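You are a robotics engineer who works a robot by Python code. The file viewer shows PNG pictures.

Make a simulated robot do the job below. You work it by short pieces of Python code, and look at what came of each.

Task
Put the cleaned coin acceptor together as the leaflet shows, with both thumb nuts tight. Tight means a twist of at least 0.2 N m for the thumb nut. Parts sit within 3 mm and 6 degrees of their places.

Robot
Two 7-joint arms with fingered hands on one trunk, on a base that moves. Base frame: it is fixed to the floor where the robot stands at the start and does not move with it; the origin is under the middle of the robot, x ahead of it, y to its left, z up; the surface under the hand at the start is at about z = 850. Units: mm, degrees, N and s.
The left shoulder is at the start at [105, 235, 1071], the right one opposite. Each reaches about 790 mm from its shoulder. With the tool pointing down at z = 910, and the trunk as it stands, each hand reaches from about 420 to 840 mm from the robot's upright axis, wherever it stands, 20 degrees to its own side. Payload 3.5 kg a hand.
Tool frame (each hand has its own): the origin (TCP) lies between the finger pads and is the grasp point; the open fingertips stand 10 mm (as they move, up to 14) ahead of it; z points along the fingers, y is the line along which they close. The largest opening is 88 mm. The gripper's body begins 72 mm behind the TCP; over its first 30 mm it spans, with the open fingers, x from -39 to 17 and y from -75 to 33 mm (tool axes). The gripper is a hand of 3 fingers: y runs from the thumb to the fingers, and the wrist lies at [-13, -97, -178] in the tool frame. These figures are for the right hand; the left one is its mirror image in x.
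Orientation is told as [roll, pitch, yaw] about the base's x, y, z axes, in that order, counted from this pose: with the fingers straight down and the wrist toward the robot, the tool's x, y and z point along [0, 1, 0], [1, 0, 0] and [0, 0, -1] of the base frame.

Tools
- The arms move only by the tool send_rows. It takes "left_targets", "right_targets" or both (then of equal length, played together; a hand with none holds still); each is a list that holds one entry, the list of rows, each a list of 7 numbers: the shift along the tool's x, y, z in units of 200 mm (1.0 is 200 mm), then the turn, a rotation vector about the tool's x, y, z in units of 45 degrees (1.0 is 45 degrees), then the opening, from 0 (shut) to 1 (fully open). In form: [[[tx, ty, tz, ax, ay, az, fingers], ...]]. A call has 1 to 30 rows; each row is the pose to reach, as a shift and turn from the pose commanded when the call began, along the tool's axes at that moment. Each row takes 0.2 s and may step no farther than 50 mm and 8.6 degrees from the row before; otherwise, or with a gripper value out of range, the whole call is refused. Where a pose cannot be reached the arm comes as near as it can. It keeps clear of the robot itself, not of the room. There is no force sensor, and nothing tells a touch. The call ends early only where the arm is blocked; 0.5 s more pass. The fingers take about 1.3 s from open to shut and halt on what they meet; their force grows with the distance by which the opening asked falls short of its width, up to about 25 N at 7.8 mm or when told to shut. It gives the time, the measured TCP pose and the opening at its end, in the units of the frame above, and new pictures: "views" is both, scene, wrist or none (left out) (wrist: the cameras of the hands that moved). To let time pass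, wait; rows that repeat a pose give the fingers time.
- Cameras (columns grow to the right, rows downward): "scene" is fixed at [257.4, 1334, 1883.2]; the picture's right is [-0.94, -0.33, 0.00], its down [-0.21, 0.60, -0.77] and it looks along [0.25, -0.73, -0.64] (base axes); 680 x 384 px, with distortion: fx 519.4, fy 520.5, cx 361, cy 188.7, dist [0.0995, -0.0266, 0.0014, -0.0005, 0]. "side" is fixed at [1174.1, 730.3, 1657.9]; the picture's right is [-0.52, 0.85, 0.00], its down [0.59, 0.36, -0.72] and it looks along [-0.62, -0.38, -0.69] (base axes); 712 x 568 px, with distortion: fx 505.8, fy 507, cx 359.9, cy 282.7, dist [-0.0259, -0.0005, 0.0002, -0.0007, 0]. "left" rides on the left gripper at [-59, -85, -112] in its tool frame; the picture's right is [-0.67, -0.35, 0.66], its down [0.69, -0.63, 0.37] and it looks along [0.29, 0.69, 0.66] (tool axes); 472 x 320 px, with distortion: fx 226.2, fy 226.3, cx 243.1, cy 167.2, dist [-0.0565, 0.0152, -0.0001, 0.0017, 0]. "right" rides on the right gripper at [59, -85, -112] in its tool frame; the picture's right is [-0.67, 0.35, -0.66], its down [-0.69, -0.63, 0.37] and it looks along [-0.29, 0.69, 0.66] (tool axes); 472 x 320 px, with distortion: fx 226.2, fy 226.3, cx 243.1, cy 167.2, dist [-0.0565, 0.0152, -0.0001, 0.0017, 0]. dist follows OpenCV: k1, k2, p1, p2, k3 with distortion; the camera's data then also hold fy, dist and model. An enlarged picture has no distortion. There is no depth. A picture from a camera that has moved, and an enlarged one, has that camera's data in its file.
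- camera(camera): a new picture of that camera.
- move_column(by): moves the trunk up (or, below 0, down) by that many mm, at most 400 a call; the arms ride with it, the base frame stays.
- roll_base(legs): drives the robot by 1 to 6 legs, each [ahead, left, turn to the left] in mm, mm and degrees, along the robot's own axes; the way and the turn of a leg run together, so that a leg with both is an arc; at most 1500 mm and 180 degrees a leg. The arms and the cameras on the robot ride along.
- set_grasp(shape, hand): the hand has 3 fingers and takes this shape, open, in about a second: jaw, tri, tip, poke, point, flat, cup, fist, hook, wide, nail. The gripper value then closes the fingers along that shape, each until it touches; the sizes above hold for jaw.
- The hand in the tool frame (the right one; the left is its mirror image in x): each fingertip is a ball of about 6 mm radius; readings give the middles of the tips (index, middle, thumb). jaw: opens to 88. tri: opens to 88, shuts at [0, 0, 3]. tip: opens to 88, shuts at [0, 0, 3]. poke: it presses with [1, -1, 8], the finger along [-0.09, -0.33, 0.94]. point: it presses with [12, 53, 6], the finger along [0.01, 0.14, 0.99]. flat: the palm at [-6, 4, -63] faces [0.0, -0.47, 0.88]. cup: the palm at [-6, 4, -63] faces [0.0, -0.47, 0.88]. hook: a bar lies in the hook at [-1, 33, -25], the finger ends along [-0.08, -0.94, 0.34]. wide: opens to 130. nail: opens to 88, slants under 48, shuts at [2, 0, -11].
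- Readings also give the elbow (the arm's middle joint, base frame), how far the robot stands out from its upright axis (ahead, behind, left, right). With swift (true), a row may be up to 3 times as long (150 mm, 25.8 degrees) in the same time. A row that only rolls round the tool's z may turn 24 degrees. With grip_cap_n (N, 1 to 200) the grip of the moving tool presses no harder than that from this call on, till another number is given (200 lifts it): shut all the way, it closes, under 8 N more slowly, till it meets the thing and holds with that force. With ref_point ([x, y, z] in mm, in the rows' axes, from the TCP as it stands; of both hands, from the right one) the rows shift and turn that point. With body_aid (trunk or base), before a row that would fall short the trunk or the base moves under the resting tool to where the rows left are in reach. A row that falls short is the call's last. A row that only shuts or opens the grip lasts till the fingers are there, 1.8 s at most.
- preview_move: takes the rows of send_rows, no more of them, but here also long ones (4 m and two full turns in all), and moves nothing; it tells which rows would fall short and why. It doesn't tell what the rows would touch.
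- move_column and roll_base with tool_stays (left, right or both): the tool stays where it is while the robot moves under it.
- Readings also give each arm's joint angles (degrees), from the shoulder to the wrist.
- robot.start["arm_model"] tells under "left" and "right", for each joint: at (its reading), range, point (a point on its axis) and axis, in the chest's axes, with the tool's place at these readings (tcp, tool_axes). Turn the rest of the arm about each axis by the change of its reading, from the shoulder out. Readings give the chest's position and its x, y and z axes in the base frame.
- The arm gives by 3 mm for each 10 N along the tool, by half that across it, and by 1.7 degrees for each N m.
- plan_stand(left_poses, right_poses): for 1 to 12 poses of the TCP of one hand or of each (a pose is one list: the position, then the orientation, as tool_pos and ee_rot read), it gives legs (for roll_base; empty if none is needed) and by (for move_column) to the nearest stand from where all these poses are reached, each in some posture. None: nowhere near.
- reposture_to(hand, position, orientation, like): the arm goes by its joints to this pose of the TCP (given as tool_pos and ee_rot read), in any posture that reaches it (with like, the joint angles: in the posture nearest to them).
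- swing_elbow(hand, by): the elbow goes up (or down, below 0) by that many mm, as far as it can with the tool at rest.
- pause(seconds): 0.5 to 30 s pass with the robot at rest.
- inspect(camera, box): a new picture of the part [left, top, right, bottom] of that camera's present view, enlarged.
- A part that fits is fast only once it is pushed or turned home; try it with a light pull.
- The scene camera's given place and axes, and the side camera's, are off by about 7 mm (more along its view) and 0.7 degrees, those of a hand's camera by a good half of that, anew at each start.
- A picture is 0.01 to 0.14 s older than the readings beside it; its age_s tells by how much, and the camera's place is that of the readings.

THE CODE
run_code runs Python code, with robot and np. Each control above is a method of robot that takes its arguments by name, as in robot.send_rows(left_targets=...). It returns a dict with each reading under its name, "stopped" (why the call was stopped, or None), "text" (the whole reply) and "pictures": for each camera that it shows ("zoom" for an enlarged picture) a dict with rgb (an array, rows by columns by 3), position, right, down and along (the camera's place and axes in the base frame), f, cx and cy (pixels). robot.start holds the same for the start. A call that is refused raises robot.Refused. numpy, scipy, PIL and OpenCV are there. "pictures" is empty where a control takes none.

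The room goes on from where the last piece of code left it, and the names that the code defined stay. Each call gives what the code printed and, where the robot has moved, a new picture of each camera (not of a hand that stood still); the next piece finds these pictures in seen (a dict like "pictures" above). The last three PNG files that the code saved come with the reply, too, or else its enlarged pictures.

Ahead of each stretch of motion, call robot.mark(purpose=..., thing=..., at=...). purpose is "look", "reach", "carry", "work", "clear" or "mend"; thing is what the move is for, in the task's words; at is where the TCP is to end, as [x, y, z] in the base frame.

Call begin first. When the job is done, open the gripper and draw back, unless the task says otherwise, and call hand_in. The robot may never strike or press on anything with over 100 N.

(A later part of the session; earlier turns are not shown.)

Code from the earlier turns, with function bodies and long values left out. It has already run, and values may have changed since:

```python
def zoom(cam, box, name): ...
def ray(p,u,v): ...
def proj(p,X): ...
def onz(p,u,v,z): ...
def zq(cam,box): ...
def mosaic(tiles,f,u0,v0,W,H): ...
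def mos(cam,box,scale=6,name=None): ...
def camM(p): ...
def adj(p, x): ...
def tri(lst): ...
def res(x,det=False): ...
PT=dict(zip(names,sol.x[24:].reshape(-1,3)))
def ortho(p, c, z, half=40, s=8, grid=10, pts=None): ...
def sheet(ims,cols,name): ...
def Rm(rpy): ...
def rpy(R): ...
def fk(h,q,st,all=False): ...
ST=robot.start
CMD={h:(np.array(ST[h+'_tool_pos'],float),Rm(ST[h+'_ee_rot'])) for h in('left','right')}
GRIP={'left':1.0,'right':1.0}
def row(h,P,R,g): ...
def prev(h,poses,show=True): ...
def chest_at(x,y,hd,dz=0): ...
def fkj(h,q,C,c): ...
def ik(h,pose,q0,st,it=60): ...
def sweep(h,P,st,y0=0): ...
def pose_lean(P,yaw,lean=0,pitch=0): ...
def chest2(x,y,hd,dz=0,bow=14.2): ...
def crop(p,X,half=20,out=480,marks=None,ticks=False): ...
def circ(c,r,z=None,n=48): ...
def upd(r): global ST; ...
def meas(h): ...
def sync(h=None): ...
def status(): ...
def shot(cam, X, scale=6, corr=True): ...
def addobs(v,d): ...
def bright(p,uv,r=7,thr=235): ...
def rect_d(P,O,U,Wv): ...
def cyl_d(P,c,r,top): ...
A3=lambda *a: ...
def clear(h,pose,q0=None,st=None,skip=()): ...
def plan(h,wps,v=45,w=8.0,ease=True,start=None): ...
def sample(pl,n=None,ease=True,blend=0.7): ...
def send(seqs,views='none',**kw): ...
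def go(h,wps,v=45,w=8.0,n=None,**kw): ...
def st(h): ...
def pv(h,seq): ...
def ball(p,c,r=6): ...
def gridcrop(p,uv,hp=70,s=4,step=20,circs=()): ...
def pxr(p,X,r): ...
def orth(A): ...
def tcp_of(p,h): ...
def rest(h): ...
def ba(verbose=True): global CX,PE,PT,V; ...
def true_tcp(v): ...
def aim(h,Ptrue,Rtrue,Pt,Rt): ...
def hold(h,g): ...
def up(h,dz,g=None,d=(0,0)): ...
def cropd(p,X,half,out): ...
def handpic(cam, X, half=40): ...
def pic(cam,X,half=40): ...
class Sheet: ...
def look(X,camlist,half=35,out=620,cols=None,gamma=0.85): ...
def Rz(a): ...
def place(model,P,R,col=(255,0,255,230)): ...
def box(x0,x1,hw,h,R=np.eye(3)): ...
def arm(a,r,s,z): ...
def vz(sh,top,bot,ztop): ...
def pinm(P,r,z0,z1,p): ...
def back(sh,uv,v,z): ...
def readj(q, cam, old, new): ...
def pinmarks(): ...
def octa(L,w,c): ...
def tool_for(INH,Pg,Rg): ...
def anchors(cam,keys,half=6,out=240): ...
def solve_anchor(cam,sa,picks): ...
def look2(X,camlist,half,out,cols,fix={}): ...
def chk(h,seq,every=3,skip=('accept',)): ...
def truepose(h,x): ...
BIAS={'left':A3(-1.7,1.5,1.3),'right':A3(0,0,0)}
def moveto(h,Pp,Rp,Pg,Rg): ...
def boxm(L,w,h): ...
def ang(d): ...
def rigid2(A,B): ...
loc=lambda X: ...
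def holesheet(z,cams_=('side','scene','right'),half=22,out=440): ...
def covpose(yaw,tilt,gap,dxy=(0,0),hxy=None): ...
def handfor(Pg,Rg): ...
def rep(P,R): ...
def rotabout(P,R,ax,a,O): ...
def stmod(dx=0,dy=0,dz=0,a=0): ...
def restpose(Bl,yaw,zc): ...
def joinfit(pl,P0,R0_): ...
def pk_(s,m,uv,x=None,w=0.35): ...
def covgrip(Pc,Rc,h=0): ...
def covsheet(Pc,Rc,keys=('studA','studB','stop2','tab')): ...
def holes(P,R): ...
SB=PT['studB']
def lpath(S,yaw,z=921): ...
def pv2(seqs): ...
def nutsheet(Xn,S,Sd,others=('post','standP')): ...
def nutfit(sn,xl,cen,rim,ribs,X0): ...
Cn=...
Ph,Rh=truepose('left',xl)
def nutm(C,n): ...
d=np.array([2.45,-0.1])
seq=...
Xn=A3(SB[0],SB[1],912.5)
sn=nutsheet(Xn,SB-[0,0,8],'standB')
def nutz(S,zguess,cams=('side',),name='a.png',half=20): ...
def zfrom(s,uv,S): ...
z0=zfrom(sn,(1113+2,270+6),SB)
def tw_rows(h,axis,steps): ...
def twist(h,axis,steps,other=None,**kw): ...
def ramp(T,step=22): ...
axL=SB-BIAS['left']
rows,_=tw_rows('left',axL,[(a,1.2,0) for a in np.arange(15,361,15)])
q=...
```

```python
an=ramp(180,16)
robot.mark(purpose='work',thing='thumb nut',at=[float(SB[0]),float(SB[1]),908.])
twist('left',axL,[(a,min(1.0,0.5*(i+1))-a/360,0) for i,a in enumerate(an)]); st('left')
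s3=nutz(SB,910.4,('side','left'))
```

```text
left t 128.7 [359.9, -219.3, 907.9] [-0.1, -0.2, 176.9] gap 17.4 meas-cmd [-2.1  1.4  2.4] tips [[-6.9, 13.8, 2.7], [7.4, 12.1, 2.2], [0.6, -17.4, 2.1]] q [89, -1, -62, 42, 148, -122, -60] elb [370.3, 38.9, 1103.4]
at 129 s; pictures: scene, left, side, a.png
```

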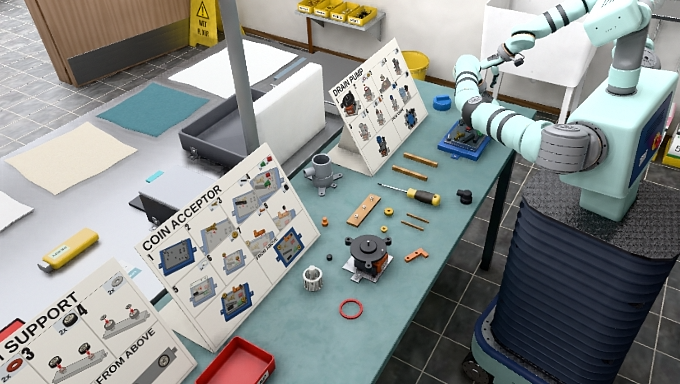

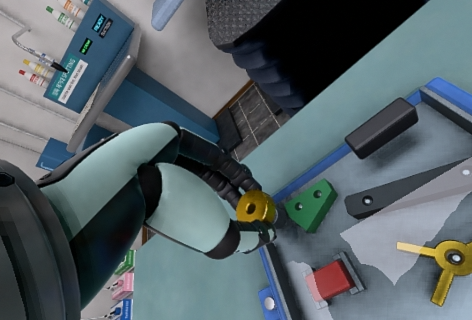

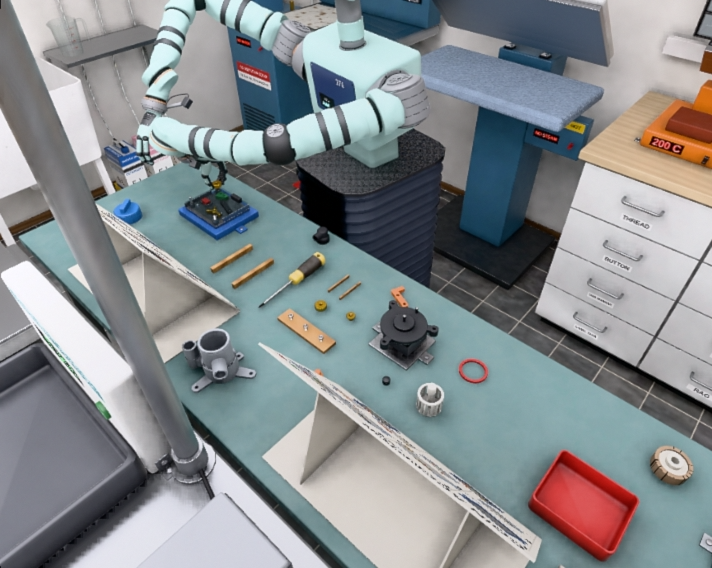

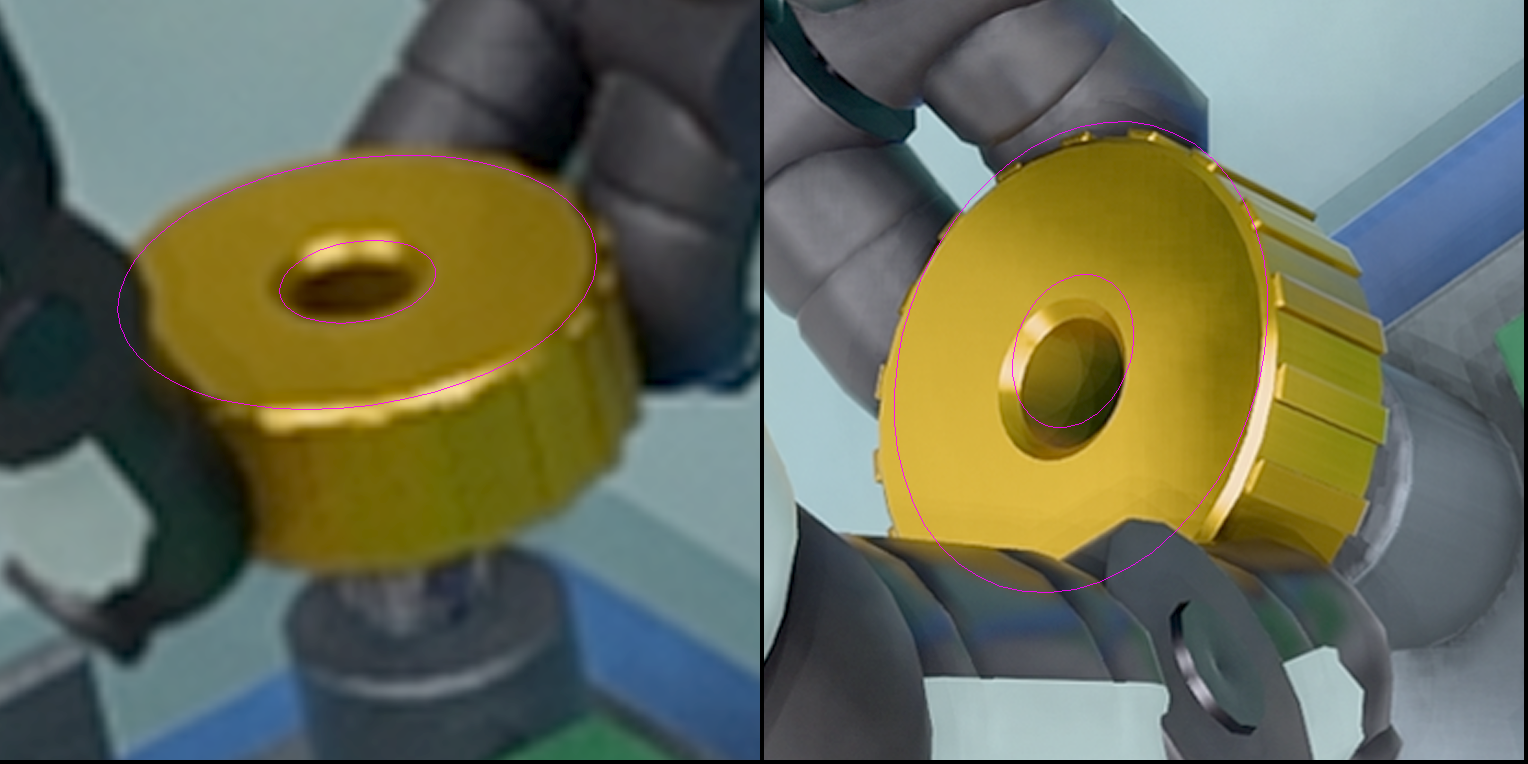

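```python
zB=zfrom(s3,(348+2,275+7),SB)
Pm,Rm_=meas('right')
cr=[]
for c in ['side','scene']:
    cr.append(cropd(pic(c,Pm+[0,0,10],42),Pm+[0,0,10],42,760))
Xt=Pm+Rm_@A3(0.2,-25.9,0); cr.append(cropd(pic('right',Xt,22),Xt,22,760))
Xt=Pm+Rm_@A3(0.2,25.9,0); cr.append(cropd(pic('right',Xt,22),Xt,22,760))
s4=Sheet(cr,2,0.55); tw=Pm+np.array(ST['right_fingertips'])@Rm_.T
s4.save('a.png',[t for t in tw]+[t-[0,0,6] for t in tw])
```

```text
z 910.45 lateral 0.38
at 129 s; pictures: a.png
```

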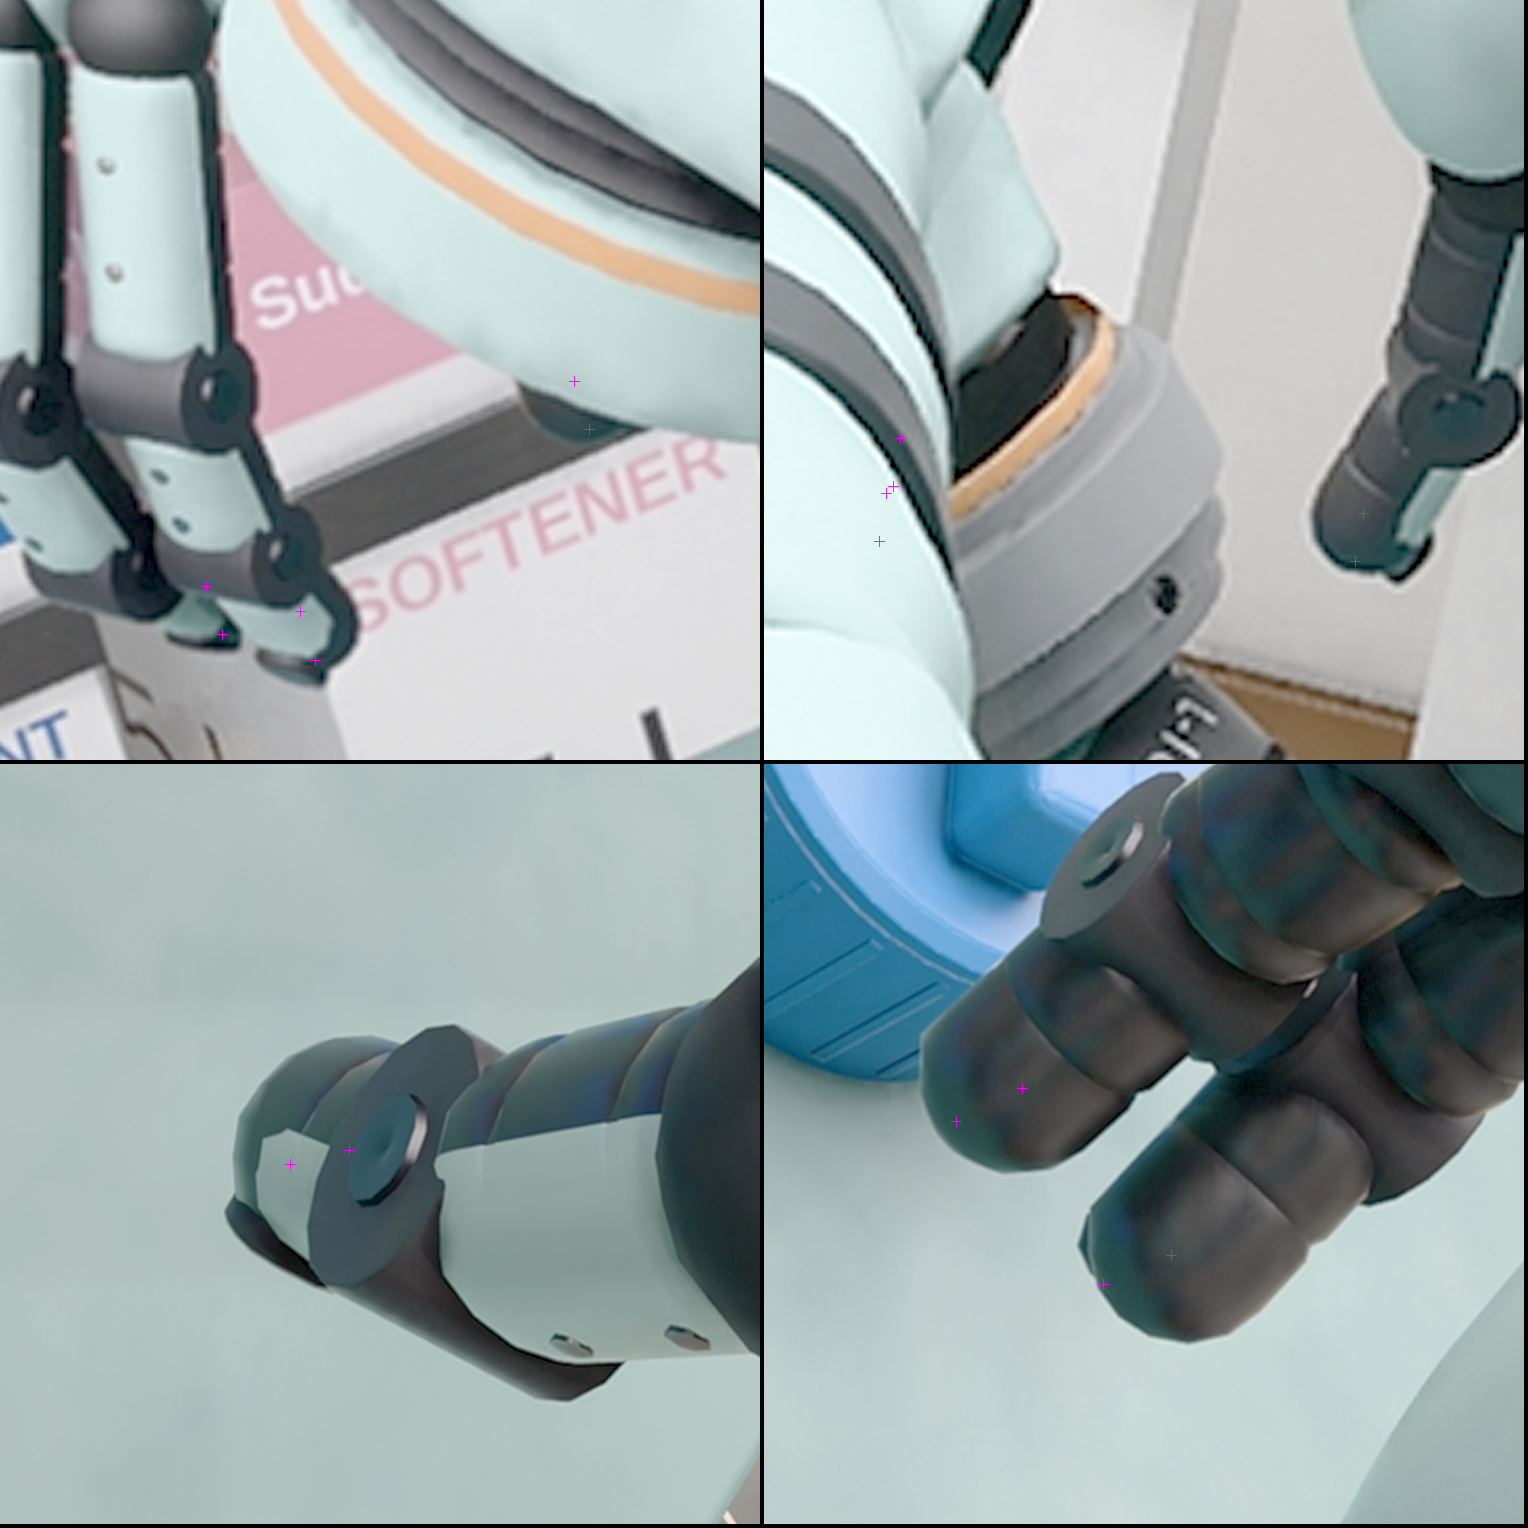

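```python
N1=PT['nut1']
def nutpose(h,S,ztop,yaw,dz=0,depth=4.8):
    R=Rm([0,0,yaw]); P=A3(S[0],S[1],ztop-depth+2.7+dz)+R@A3(0,0.75,0)-BIAS[h]
    return list(P)+[0,0,yaw]
# right arm's range over stud B by my model
q=ST['right_joint angles']
for y in [5,20,35,50]:
    c=clear('right',nutpose('right',SB,910,y),q,skip=('accept',)); q=c[2]; print(y,c[1:],c[0][0])
q=ST['right_joint angles']
for y in range(5,-350,-30):
    c=clear('right',nutpose('right',SB,910,y),q,skip=('accept',)); q=c[2]; print(y,c[1:],c[0][0])
q=ST['left_joint angles']
for p in [[400,-150,950,0,0,-170],[480,0,960,0,0,-135],[540,170,950,0,0,-100],[558,257,900,0,0,-75],[558,257,862,0,0,-70]]:
    c=clear('left',p,q,skip=('accept',)); q=c[2]; print(p,c)
```

```text
5 (np.float64(0.0), [106.0, 64.0, -113.0, 133.0, -158.0, 56.0, -103.0], [150.0, -448.0, 1246.0]) (209, 'drainleaf', 'h2')
20 (np.float64(0.0), [109.0, 66.0, -118.0, 130.0, -150.0, 38.0, -113.0], [140.0, -450.0, 1257.0]) (212, 'drainleaf', 'h2')
35 (np.float64(0.0), [115.0, 64.0, -127.0, 125.0, -137.0, 19.0, -126.0], [143.0, -440.0, 1277.0]) (217, 'drainleaf', 'h2')
50 (np.float64(0.0), [127.0, 55.0, -143.0, 120.0, -126.0, -5.0, -131.0], [170.0, -396.0, 1318.0]) (224, 'drainleaf', 'h2')
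5 (np.float64(0.0), [106.0, 64.0, -113.0, 133.0, -158.0, 56.0, -103.0], [150.0, -448.0, 1246.0]) (209, 'drainleaf', 'h2')
-25 (np.float64(0.0), [105.0, 55.0, -109.0, 133.0, -160.0, 86.0, -86.0], [189.0, -421.0, 1235.0]) (209, 'drainleaf', 'h2')
-55 (np.float64(0.0), [104.0, 46.0, -103.0, 126.0, -155.0, 110.0, -74.0], [223.0, -390.0, 1220.0]) (217, 'drainleaf', 'h2')
-85 (np.float64(0.0), [101.0, 40.0, -98.0, 115.0, -147.0, 125.0, -63.0], [243.0, -367.0, 1203.0]) (229, 'drainleaf', 'h9')
-115 (np.float64(0.0), [98.0, 36.0, -93.0, 102.0, -140.0, 136.0, -51.0], [251.0, -358.0, 1183.0]) (191, 'drainleaf', 'h9')
-145 (np.float64(0.0), [93.0, 36.0, -87.0, 92.0, -134.0, 143.0, -36.0], [249.0, -362.0, 1157.0]) (171, 'drainleaf', 'h9')
-175 (np.float64(0.0), [84.0, 37.0, -76.0, 85.0, -129.0, 145.0, -14.0], [235.0, -378.0, 1122.0]) (175, 'drainleaf', 'h9')
-205 (np.float64(0.0), [72.0, 39.0, -58.0, 85.0, -128.0, 142.0, 14.0], [208.0, -396.0, 1073.0]) (180, 'drainleaf', 'fore1.0')
-235 (np.float64(0.0), [58.0, 38.0, -38.0, 91.0, -132.0, 136.0, 45.0], [171.0, -403.0, 1018.0]) (196, 'drainleaf', 'fore1.0')
-265 (np.float64(0.0), [46.0, 34.0, -22.0, 101.0, -140.0, 129.0, 74.0], [133.0, -392.0, 966.0]) (223, 'drainleaf', 'h6')
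-295 (np.float64(0.0), [37.0, 31.0, -14.0, 113.0, -150.0, 120.0, 105.0], [99.0, -380.0, 932.0]) (231, 'drainleaf', 'h2')
-325 (np.float64(0.0), [34.0, 38.0, -21.0, 124.0, -157.0, 104.0, 147.0], [72.0, -405.0, 941.0]) (217, 'drainleaf', 'h2')
[400, -150, 950, 0, 0, -170] ([(162, 'driver', 'fore0.0'), (164, 'elbowpart', 'fore0.0'), (175, 'driver', 'fore0.2')], np.float64(0.0), [84.0, 20.0, -59.0, 68.0, 149.0, -116.0, -46.0], [428.0, 132.0, 1101.0])
[480, 0, 960, 0, 0, -135] ([(144, 'pump', 'fore0.0'), (156, 'driver', 'h4'), (166, 'drainleaf', 'fore1.0')], np.float64(0.0), [69.0, 52.0, -50.0, 93.0, 142.0, -99.0, -34.0], [437.0, 318.0, 1099.0])
[540, 170, 950, 0, 0, -100] ([(98, 'driver', 'h2'), (107, 'driver', 'h4'), (128, 'driver', 'h0')], np.float64(0.0), [47.0, 80.0, -37.0, 99.0, 139.0, -81.0, -34.0], [358.0, 458.0, 1128.0])
[558, 257, 900, 0, 0, -75] ([(70, 'pump', 'h6'), (85, 'pump', 'h7'), (86, 'pump', 'h3')], np.float64(0.0), [27.0, 90.0, -32.0, 100.0, 133.0, -57.0, -36.0], [307.0, 500.0, 1147.0])
[558, 257, 862, 0, 0, -70] ([(44, 'pump', 'h6'), (52, 'pump', 'h7'), (56, 'pump', 'fore1.0')], np.float64(0.0), [25.0, 87.0, -35.0, 99.0, 125.0, -50.0, -34.0], [307.0, 499.0, 1129.0])
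at 129 s; pictures: none, as the robot has not moved
```

```python
BIAS['right']=np.array([-0.3,0.7,1.0])
Pl=CMD['left'][0]
ls=[up('left',1,0.5),up('left',10,0.5)]
wl=[(list(Pl+[2,3,38])+[0,0,-180],0.5),([410,-140,955,0,0,-165],0.5),([485,10,958,0,0,-133],0.5),([540,170,935,0,0,-100],0.5),([N1[0],N1[1]-2,895,0,0,-78],0.5),([N1[0]+1,N1[1]-1.5,882,0,0,-75],0.5)]
GRIP['left']=0.5
ls+=sample(plan('left',wl,v=44,w=8.2,start=ls[-1][:2])); GRIP['left']=0
Y0=25
wr=[([385,-300,950,0,0,15],0.45),(nutpose('right',SB,zB,Y0,26),0.45),(nutpose('right',SB,zB,Y0,0),0.42)]
r2=sample(plan('right',wr,v=24,w=5),blend=0.6)
rs=[hold('right',0.45)]*(len(ls)-len(r2))+r2; print(len(ls),len(r2))
if pv2({'left':ls,'right':rs}):
    robot.mark(purpose='reach',thing='thumb nut',at=[float(x) for x in rs[-1][0]])
    send({'left':ls,'right':rs}); status()
    rows,_=tw_rows('right',SB-BIAS['right'],[(a,0,0.42) for a in np.arange(15,391,15)])
    print(robot.preview_move(right_targets=[rows])['text'].split('\n')[0]); print(ST["right joints allow a turn about the tool's z of"])
    Xn=A3(SB[0],SB[1],zB)
    cr=[cropd(pic(c,Xn-[0,0,5],34),Xn-[0,0,5],34,620) for c in ['side','scene','right']]+[cropd(pic(c,N1,34),N1,34,620) for c in ['side','scene','left']]
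    s5=Sheet(cr,3,0.7); s5.save('a.png',nutm(Xn,A3(0,0,1))+nutm(N1,A3(0,0,1)))
```

```text
18 10
18 18 every row is in reach
t 133.3 stopped None base [4.1, 46.9, -19.9] chest [15.6, 39.6, 1152.7]
left [557.9, 256.8, 883.2] [-0.1, 0.2, -75.3] gap 40.9 tri tips [[-6.9, 27.6, 3.7], [8.6, 27.6, 2.6], [-0.3, -29.6, 3.0]] q [28.1, 89.4, -35.0, 99.5, 131.6, -55.2, -37.5] elb [307.9, 500.9, 1144.9]
right [360.8, -217.9, 907.4] [-0.1, -0.1, 25.1] gap 36.7 tri tips [[7.3, 24.2, 3.2], [-6.4, 25.5, 3.4], [0.2, -25.9, 3.0]] q [105.6, 68.5, -114.3, 129.4, -144.9, 35.5, -123.7] elb [127.6, -457.0, 1246.0]
right hand would fall short: row 25, 26 (row 25: joint 5, 7 at its end (1 is at the shoulder); short by 2.0 mm and 8.0 degrees; another posture of the arm reaches the last pose; with body_aid the robot looks for a place from which the rows are in reach)
[360.0, -20.0]
at 133 s; pictures: scene, right, left, side, a.png
```

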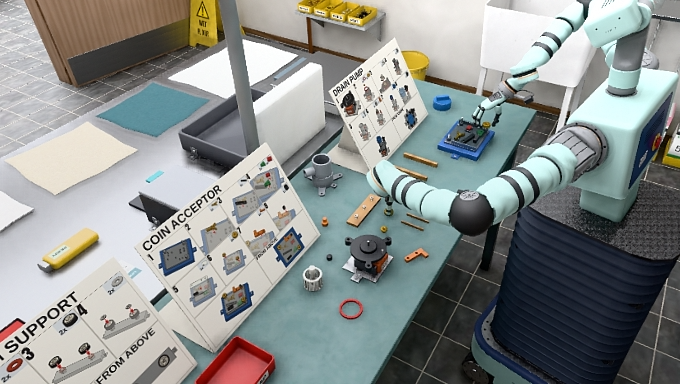

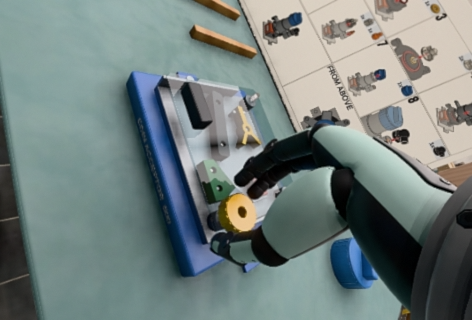

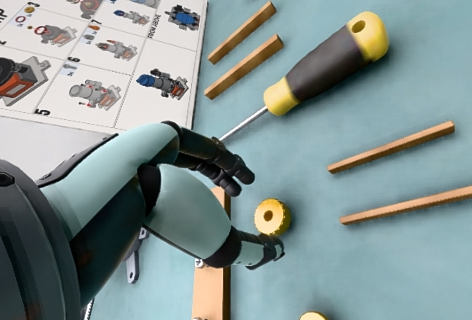

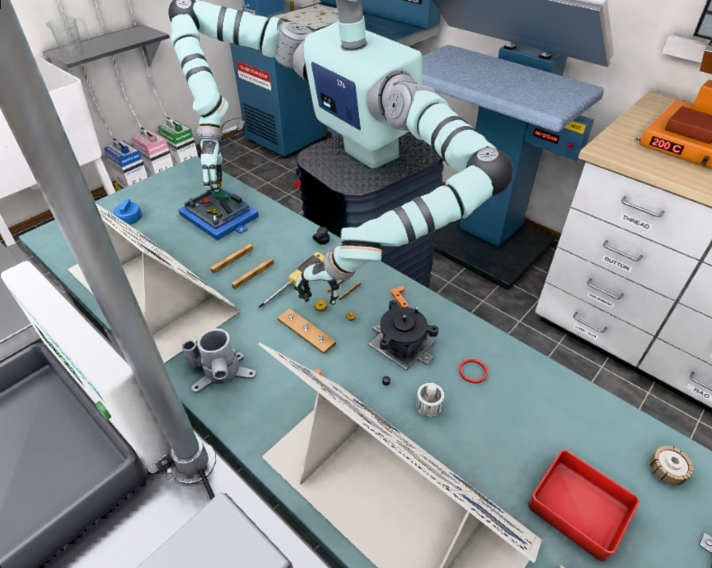

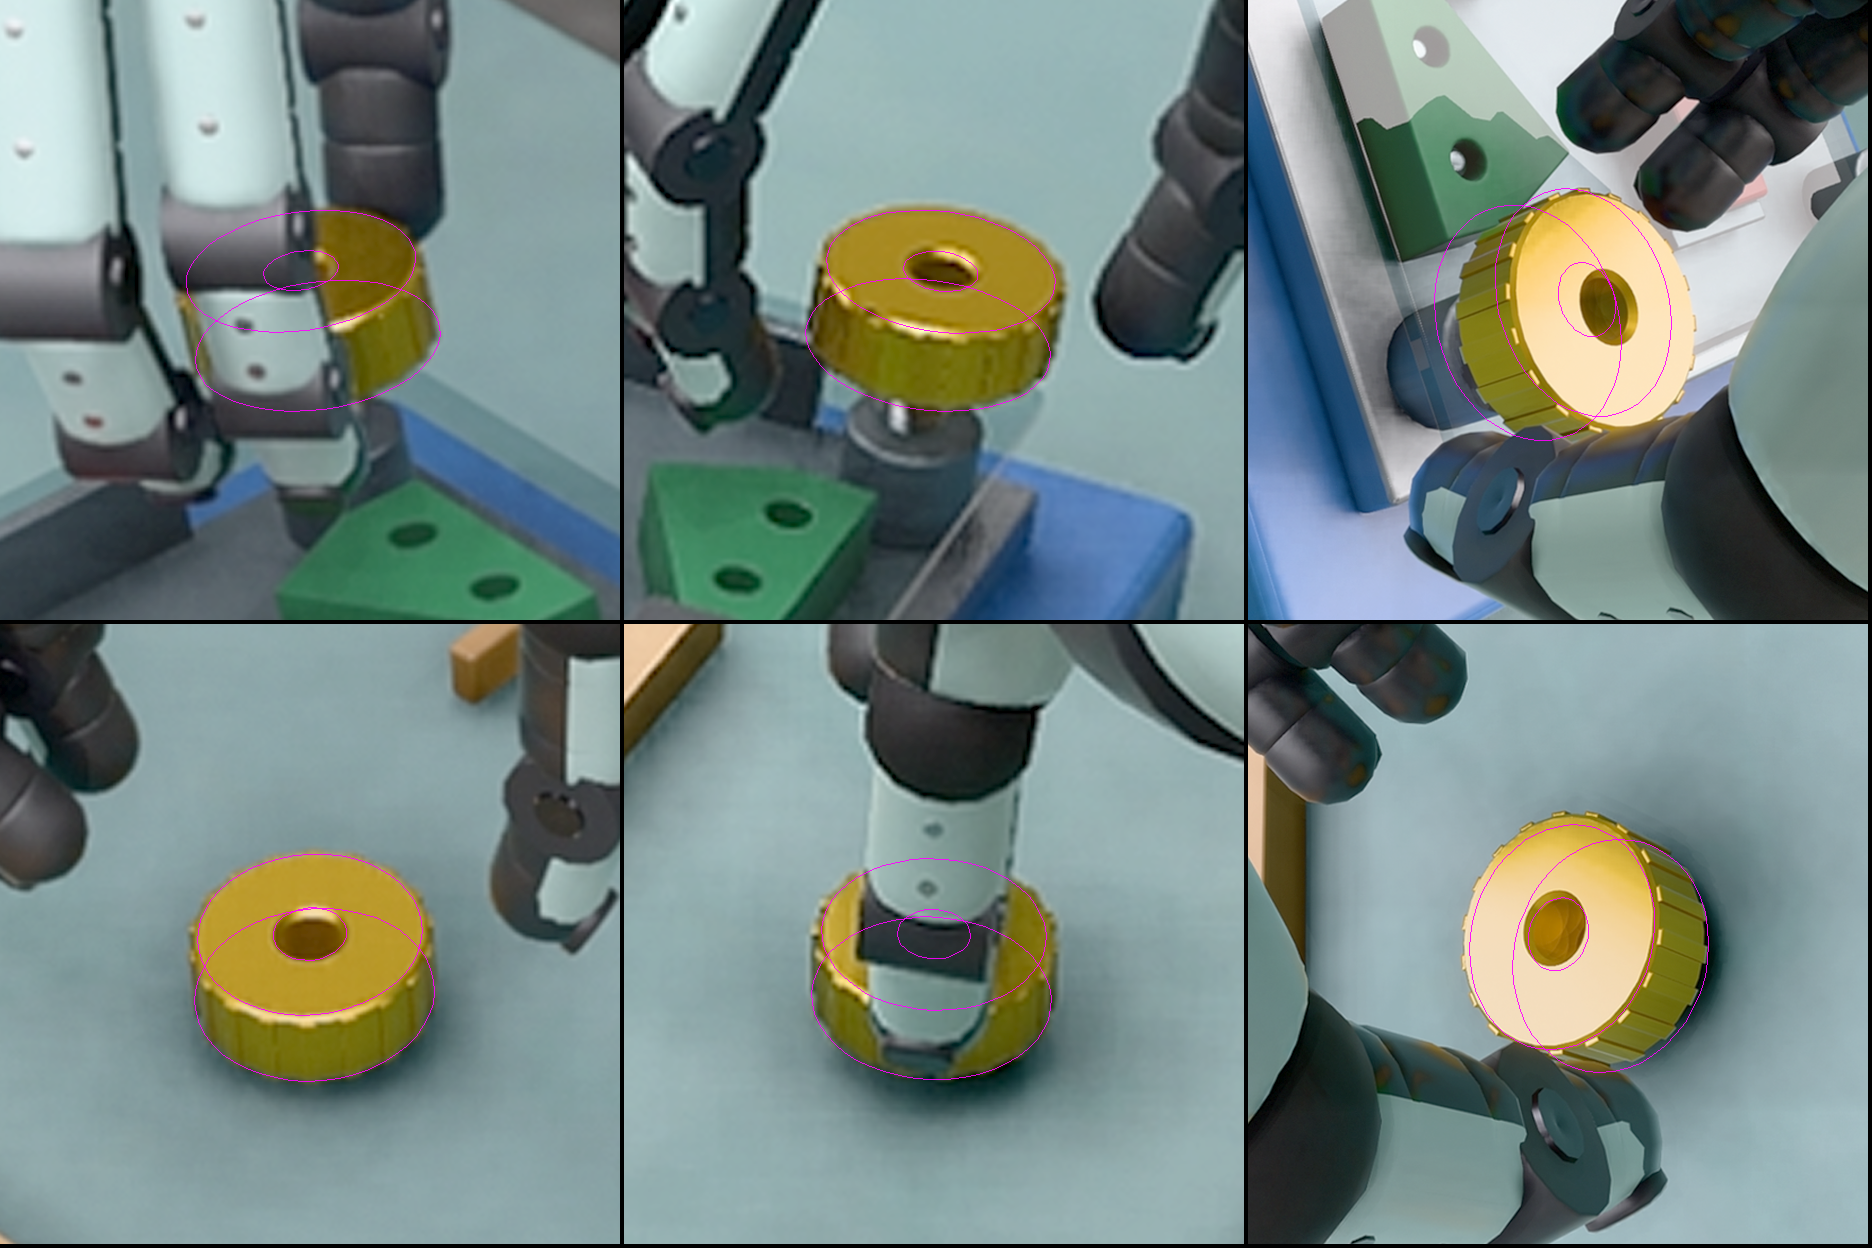

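```python
PT['nutB']=A3(SB[0],SB[1],zB)
keys=['nutB','studA','wp1','wp2']
sa=Sheet(anchors('right',keys,8,400)+anchors('left',['nut1','scr2','w1','sdhole'],8,400),4,0.7); sa.save('a.png',[PT[k] for k in keys+['nut1','scr2','w1','sdhole']])
```

```text
at 133 s; pictures: a.png
```

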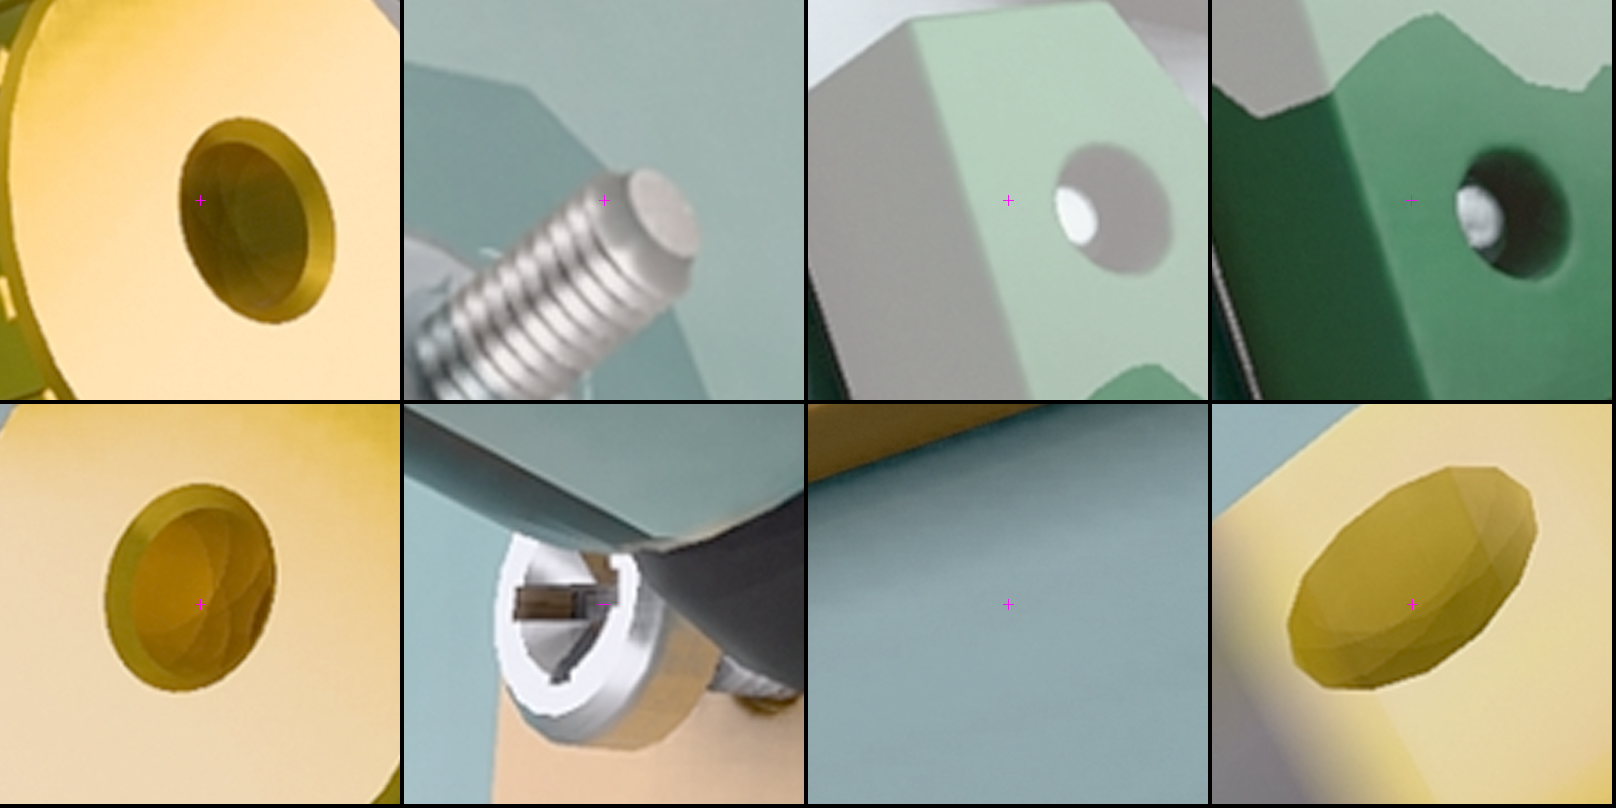

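```python
xa=solve_anchor('right',sa,{'nutB':(257,220),'studA':(661,213),'wp1':(1073,215),'wp2':(1477,217)})
Ph,Rh=truepose('right',xa); print('right',Ph.round(1),rpy(Rh).round(1),'true-cmd',(Ph-CMD['right'][0]).round(1),'nut in hand',(Rh.T@(PT['nutB']-Ph)).round(1))
bR=Ph-CMD['right'][0]
xl=solve_anchor('left',sa,{'nut1':(191,588),'sdhole':(1412,577)})
Ph,Rh=truepose('left',xl); print('left',Ph.round(1),rpy(Rh).round(1),'true-cmd',(Ph-CMD['left'][0]).round(1))
bL=Ph-CMD['left'][0]
```

```text
right anchor [-1.97 -0.9  -0.2 ] [-0.08 -0.14  0.14] res [0.14, -0.16, 0.09, 0.02, -0.14, 0.11, -0.12, -0.0]
right [ 361.6 -216.5  908.1] [ 0.2 -0.1 25.1] true-cmd [-0.3  2.2  0.8] nut in hand [-1.3 -1.4 -2.3]
left anchor [0.33 0.44 0.47] [-0.1   0.02 -0.02] res [0.01, -0.0, -0.01, 0.01]
left [558.3 257.  882.9] [ -0.1   0.2 -75.2] true-cmd [-0.8  1.2  0.9]
at 133 s; pictures: none, as the robot has not moved
```

```python
BIAS['right']=np.array([-0.3,1.8,0.9]); BIAS['left']=bL
wg=nutpose('left',N1,N1[2],-75,0,4.9)
ls=sample(plan('left',[(wg,0.42)],v=6),5); Pg_=np.array(wg[:3]); Rg_=Rm(wg[3:])
ls+=[(Pg_,Rg_,0)]*5+[(Pg_+[0,0,z],Rg_,0) for z in (3,9,18,30,42,52,58)]
def stroke(h,S,ztop,y0,T,step=22.5,g=0,pre=2,depth=4.8):
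    """rows (P,R,g): settle on the nut, pinch, turn T clockwise following the thread"""
    out=[(nutpose(h,S,ztop,y0,0,depth),0.0,g)]*pre
    for a in ramp(T,step): out.append((nutpose(h,S,ztop-a/360,y0-a,0,depth),a,g))
    return out
def rollrows(h,seq):
    P,R=CMD[h]; zt=R.T@A3(0,0,-1)
    return [[float(v) for v in list(R.T@(np.array(p[:3])-P)/200)+list(zt*a/45)+[g]] for p,a,g in seq]
def roll(h,seq,other=None,**kw):
    rows=rollrows(h,seq); a={h+'_targets':[rows]}; R=CMD[h][1]
    if other:
        oh,os_=other; n=max(len(rows),len(os_)); rows+=[rows[-1]]*(n-len(rows)); os_=os_+[os_[-1]]*(n-len(os_)); a[oh+'_targets']=[[row(oh,*x) for x in os_]]
    r=upd(robot.send_rows(views='none',**a,**kw)); p,an_,g=seq[-1]; CMD[h]=(np.array(p[:3],float),Rz(-an_)@R); GRIP[h]=g
    if other: CMD[oh]=(np.array(os_[-1][0],float),os_[-1][1]); GRIP[oh]=os_[-1][2]
    if r['stopped'] or 'short' in r['text']: print('!!',r['stopped'],[l for l in r['text'].split('\n') if 'short' in l or 'block' in l])
    return r
sq=stroke('right',SB,zB,Y0,345,pre=3); print(len(sq),len(ls),np.diff([0]+[a for p,a,g in sq]).round(1))
robot.mark(purpose='work',thing='thumb nut',at=[float(x) for x in sq[-1][0][:3]])
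roll('right',sq,('left',ls),grip_cap_n=7.9); status()
s3=nutz(SB,zB-0.96,('side','scene','right'))
```

```text
20 17 [ 0.   0.   0.  12.9 21.4 21.4 21.4 21.4 21.4 21.4 21.4 21.4 21.4 21.4
 21.4 21.4 21.4 21.4 21.4 10.7]
t 137.7 stopped None base [4.1, 46.8, -19.9] chest [17.1, 40.1, 1151.5]
left [558.0, 256.6, 920.6] [-0.1, 0.1, -75.3] gap 19.8 tri tips [[-7.1, 13.2, 2.5], [8.5, 14.0, 2.5], [-0.4, -18.1, 2.0]] q [30.5, 94.0, -34.1, 101.8, 135.9, -57.4, -35.2] elb [305.5, 502.4, 1164.7]
right [363.2, -220.9, 906.9] [0.0, 0.0, 40.2] gap 17.1 tri tips [[7.6, 14.0, 4.4], [-8.0, 13.2, 3.3], [0.3, -17.0, 2.1]] q [34.3, 38.6, -19.5, 123.0, -152.7, 104.0, 141.3] elb [71.0, -406.1, 942.1]
at 138 s; pictures: scene, right, left, side
```

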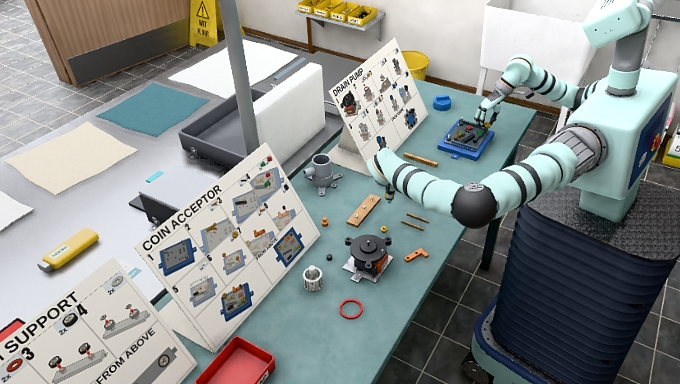

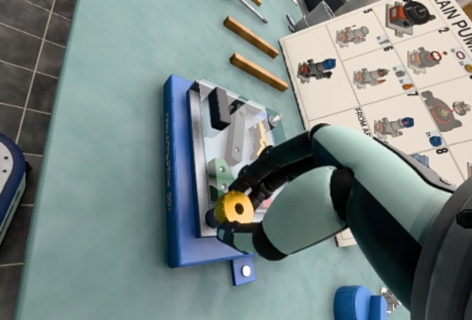

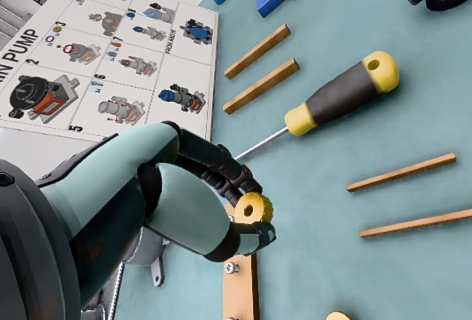

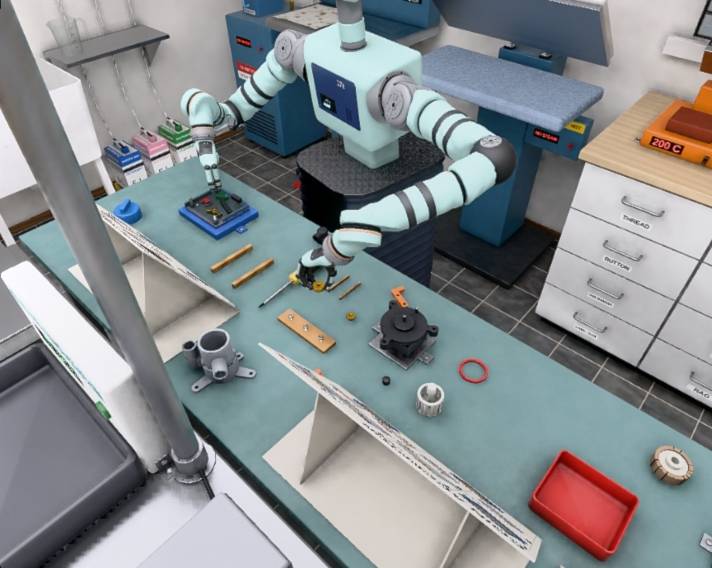

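View a.png

```text
The path a.png is not an absolute path, it should start with `/`. Maybe you meant /a.png?
```

```python
def nutz(S,zguess,cams=('side','scene','right'),name='a.png',half=19):
    X=A3(S[0],S[1],zguess); cr=[cropd(pic(c,X-[0,0,6],half),X-[0,0,6],half,600) for c in cams]
    s=Sheet(cr,len(cr),0.7); s.save(name,[circ(X,12.3),circ(X,4)]); return s
s3=nutz(SB,zB-0.96)
```

```text
at 138 s; pictures: a.png
```

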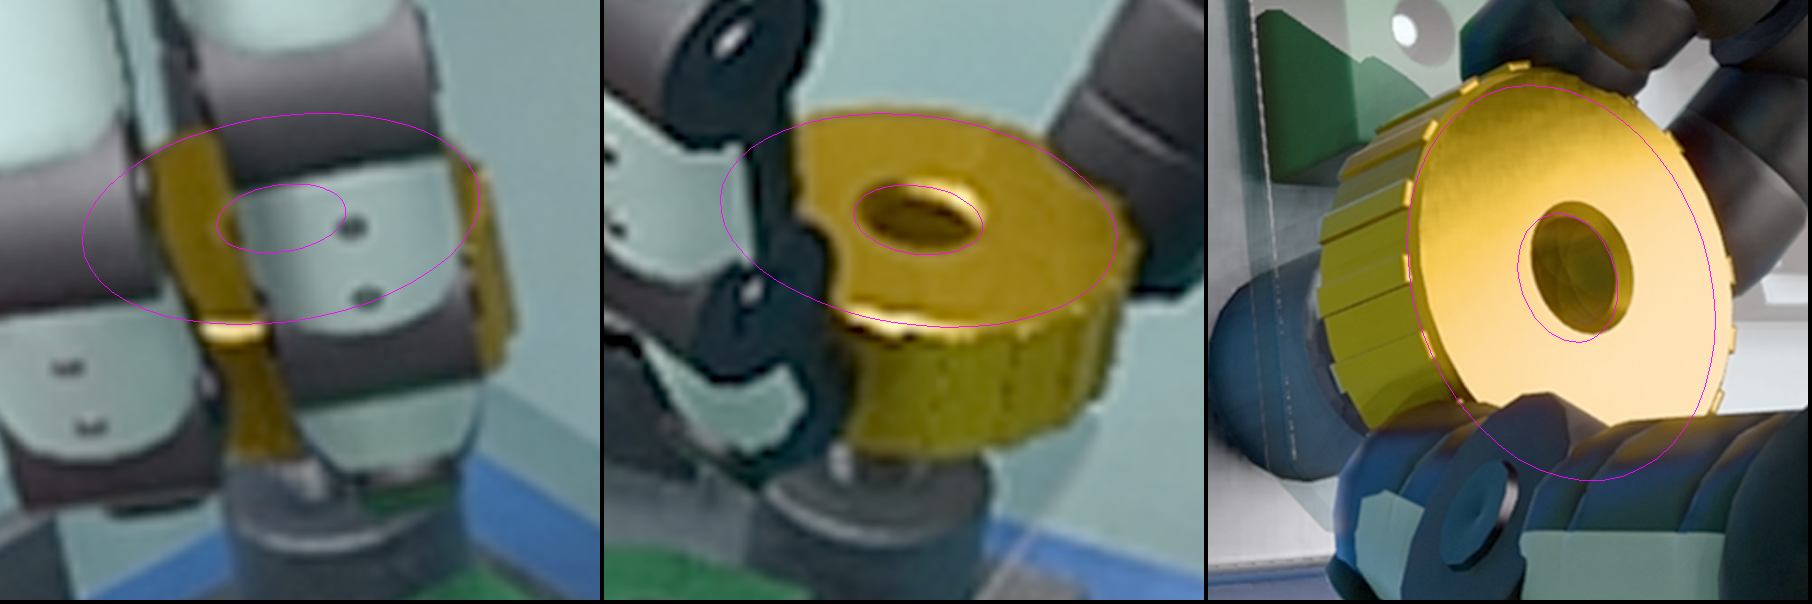

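```python
zB=zB-345/360
def back(h,S,ztop,y0,T,g=0.44,step=23.9,depth=4.8):
    out=[(nutpose(h,S,ztop,y0-T,0,depth),0.0,g)]
    n=int(np.ceil(T/step+0.5)); w=np.ones(n); w[-1]=0.5; 
    for a in np.cumsum(w)/w.sum()*T: out.append((nutpose(h,S,ztop,y0-T+a,0,depth),-a,g))
    return out
for k in range(3):
    b=back('right',SB,zB,Y0,345)
    robot.mark(purpose='work',thing='thumb nut',at=[float(x) for x in b[-1][0][:3]])
    r=roll('right',b); st('right')
    if r['stopped'] or 'short' in r['text']: break
    sq=stroke('right',SB,zB,Y0,345,step=23.5,pre=1,depth=4.7)
    r=roll('right',sq); st('right'); zB-=345/360
    if r['stopped'] or 'short' in r['text']: break
print(zB); s3=nutz(SB,zB)
```

```text
right t 142.5 [361.2, -218.5, 906.2] [0.0, 0.1, 25.4] gap 36.2 meas-cmd [-0.6  1.3 -0.3] tips [[7.1, 25.2, 3.9], [-7.1, 24.7, 3.5], [-0.2, -26.3, 3.0]] q [110, 67, -120, 129, -147, 32, -118] elb [133.1, -449.0, 1262.2]
right t 147.0 [361.0, -218.4, 906.1] [0.1, -0.6, 40.0] gap 16.8 meas-cmd [-0.7  1.2  0.5] tips [[6.5, 13.9, 3.4], [-7.3, 14.5, 3.7], [0.4, -16.4, 1.8]] q [34, 39, -20, 123, -152, 102, 142] elb [67.4, -408.9, 947.8]
right t 151.7 [360.8, -218.7, 905.9] [-0.4, 0.1, 25.6] gap 38.0 meas-cmd [-1.   1.1  0.4] tips [[7.2, 24.9, 3.0], [-7.2, 25.2, 3.8], [-0.4, -26.8, 2.2]] q [108, 66, -119, 128, -148, 32, -119] elb [135.7, -450.0, 1265.0]
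right t 156.1 [360.4, -220.6, 905.7] [0.0, 0.0, 40.0] gap 19.0 meas-cmd [-1.3 -1.   1. ] tips [[6.9, 15.5, 3.5], [-7.8, 13.3, 3.4], [0.4, -16.9, 1.1]] q [32, 36, -19, 122, -155, 105, 139] elb [65.9, -400.1, 945.8]
right t 160.8 [360.4, -220.3, 905.4] [-0.2, -0.3, 25.4] gap 37.6 meas-cmd [-1.4 -0.5  0.8] tips [[7.2, 25.0, 3.0], [-7.2, 25.1, 3.1], [0.6, -25.7, 2.3]] q [109, 67, -120, 129, -149, 32, -117] elb [133.1, -450.6, 1263.5]
right t 165.7 [361.4, -220.7, 904.9] [0.2, -0.3, 40.2] gap 17.5 meas-cmd [-0.3 -1.1  1.2] tips [[8.0, 15.1, 3.2], [-8.2, 14.3, 3.0], [-1.7, -15.7, 2.6]] q [34, 39, -20, 122, -152, 103, 141] elb [69.3, -407.9, 944.9]
906.6216481673051
at 166 s; pictures: scene, right, side, a.png
```

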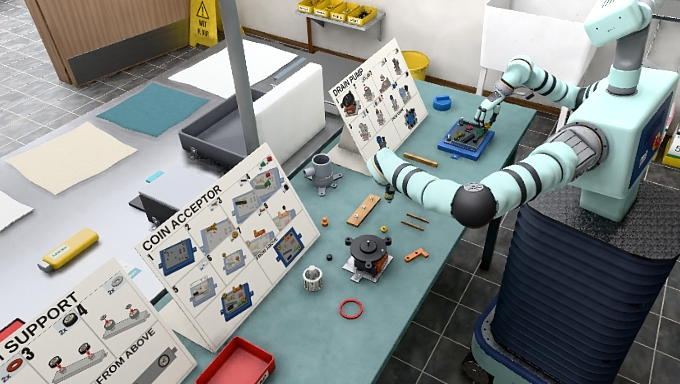

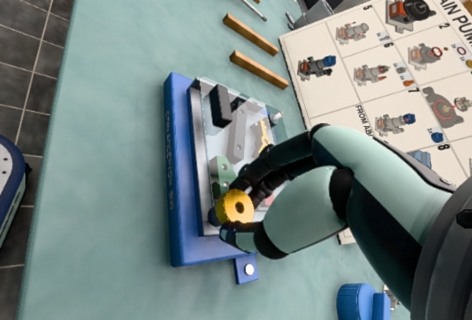

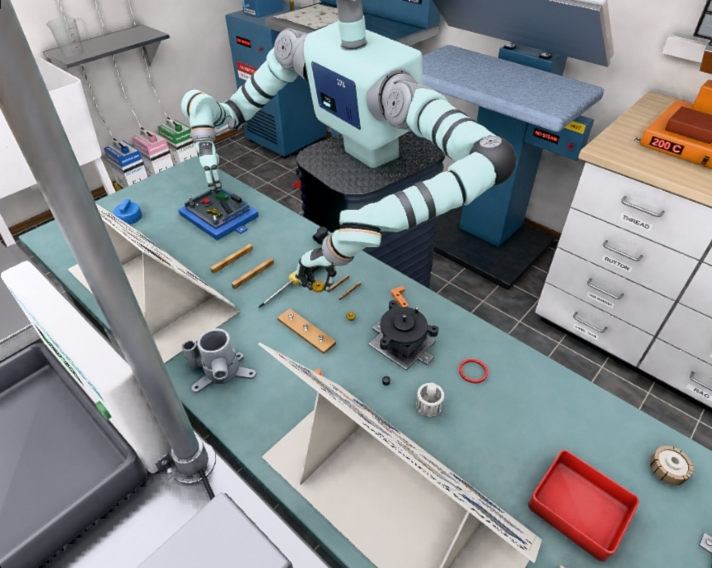

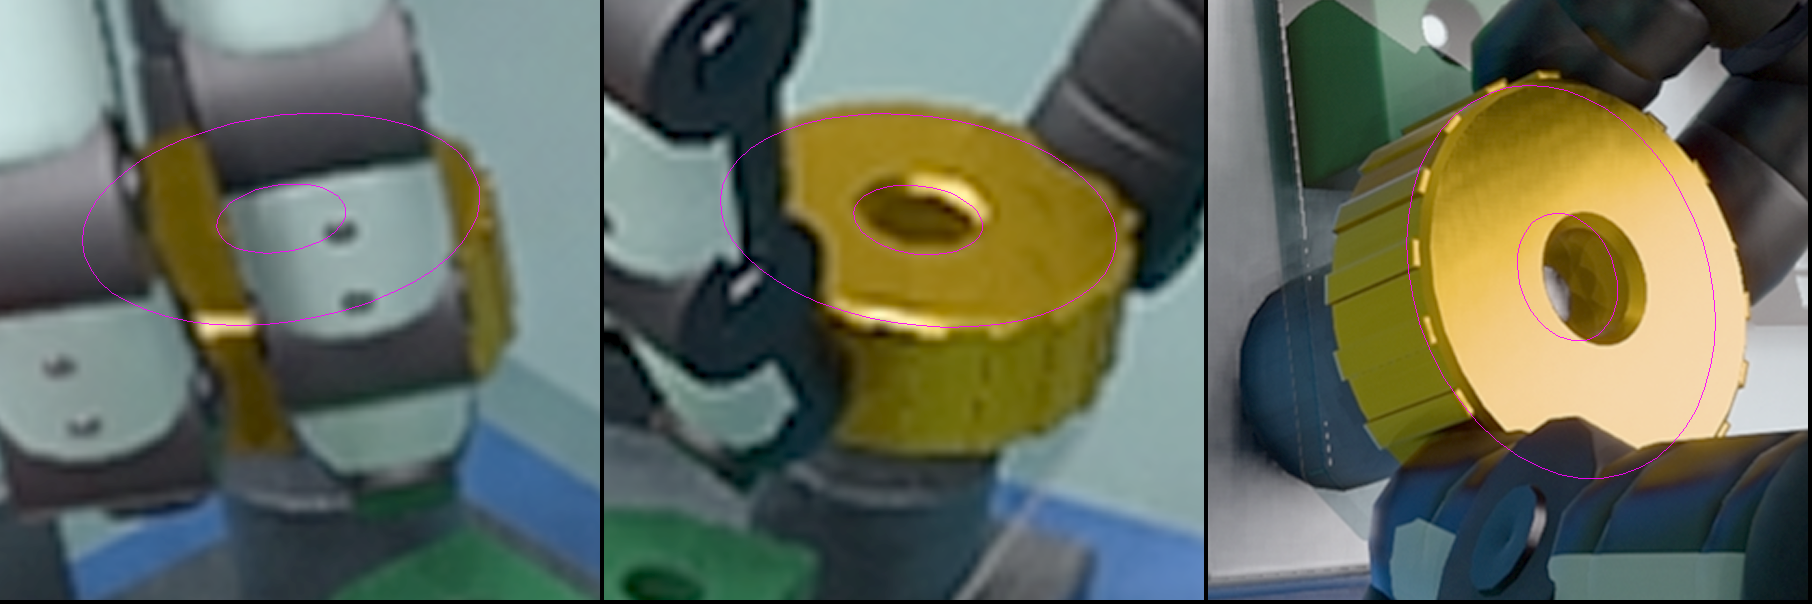

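```python
b=back('right',SB,zB,Y0,345)
robot.mark(purpose='work',thing='thumb nut',at=[float(x) for x in b[-1][0][:3]])
roll('right',b); st('right')
s3=nutz(SB,zB)
p,a=s5.at(942,268); print('start, scene:',end=' '); zfrom(s5,(942,268),SB)
```

```text
right t 170.4 [361.9, -219.5, 904.7] [-0.3, 0.2, 25.5] gap 38.1 meas-cmd [0.1 0.3 1.1] tips [[7.5, 26.2, 3.2], [-6.8, 25.7, 3.7], [0.2, -25.8, 2.7]] q [107, 66, -118, 128, -148, 33, -120] elb [136.1, -452.4, 1257.6]
start, scene: z 910.91 lateral 0.06
at 170 s; pictures: scene, right, side, a.png
```

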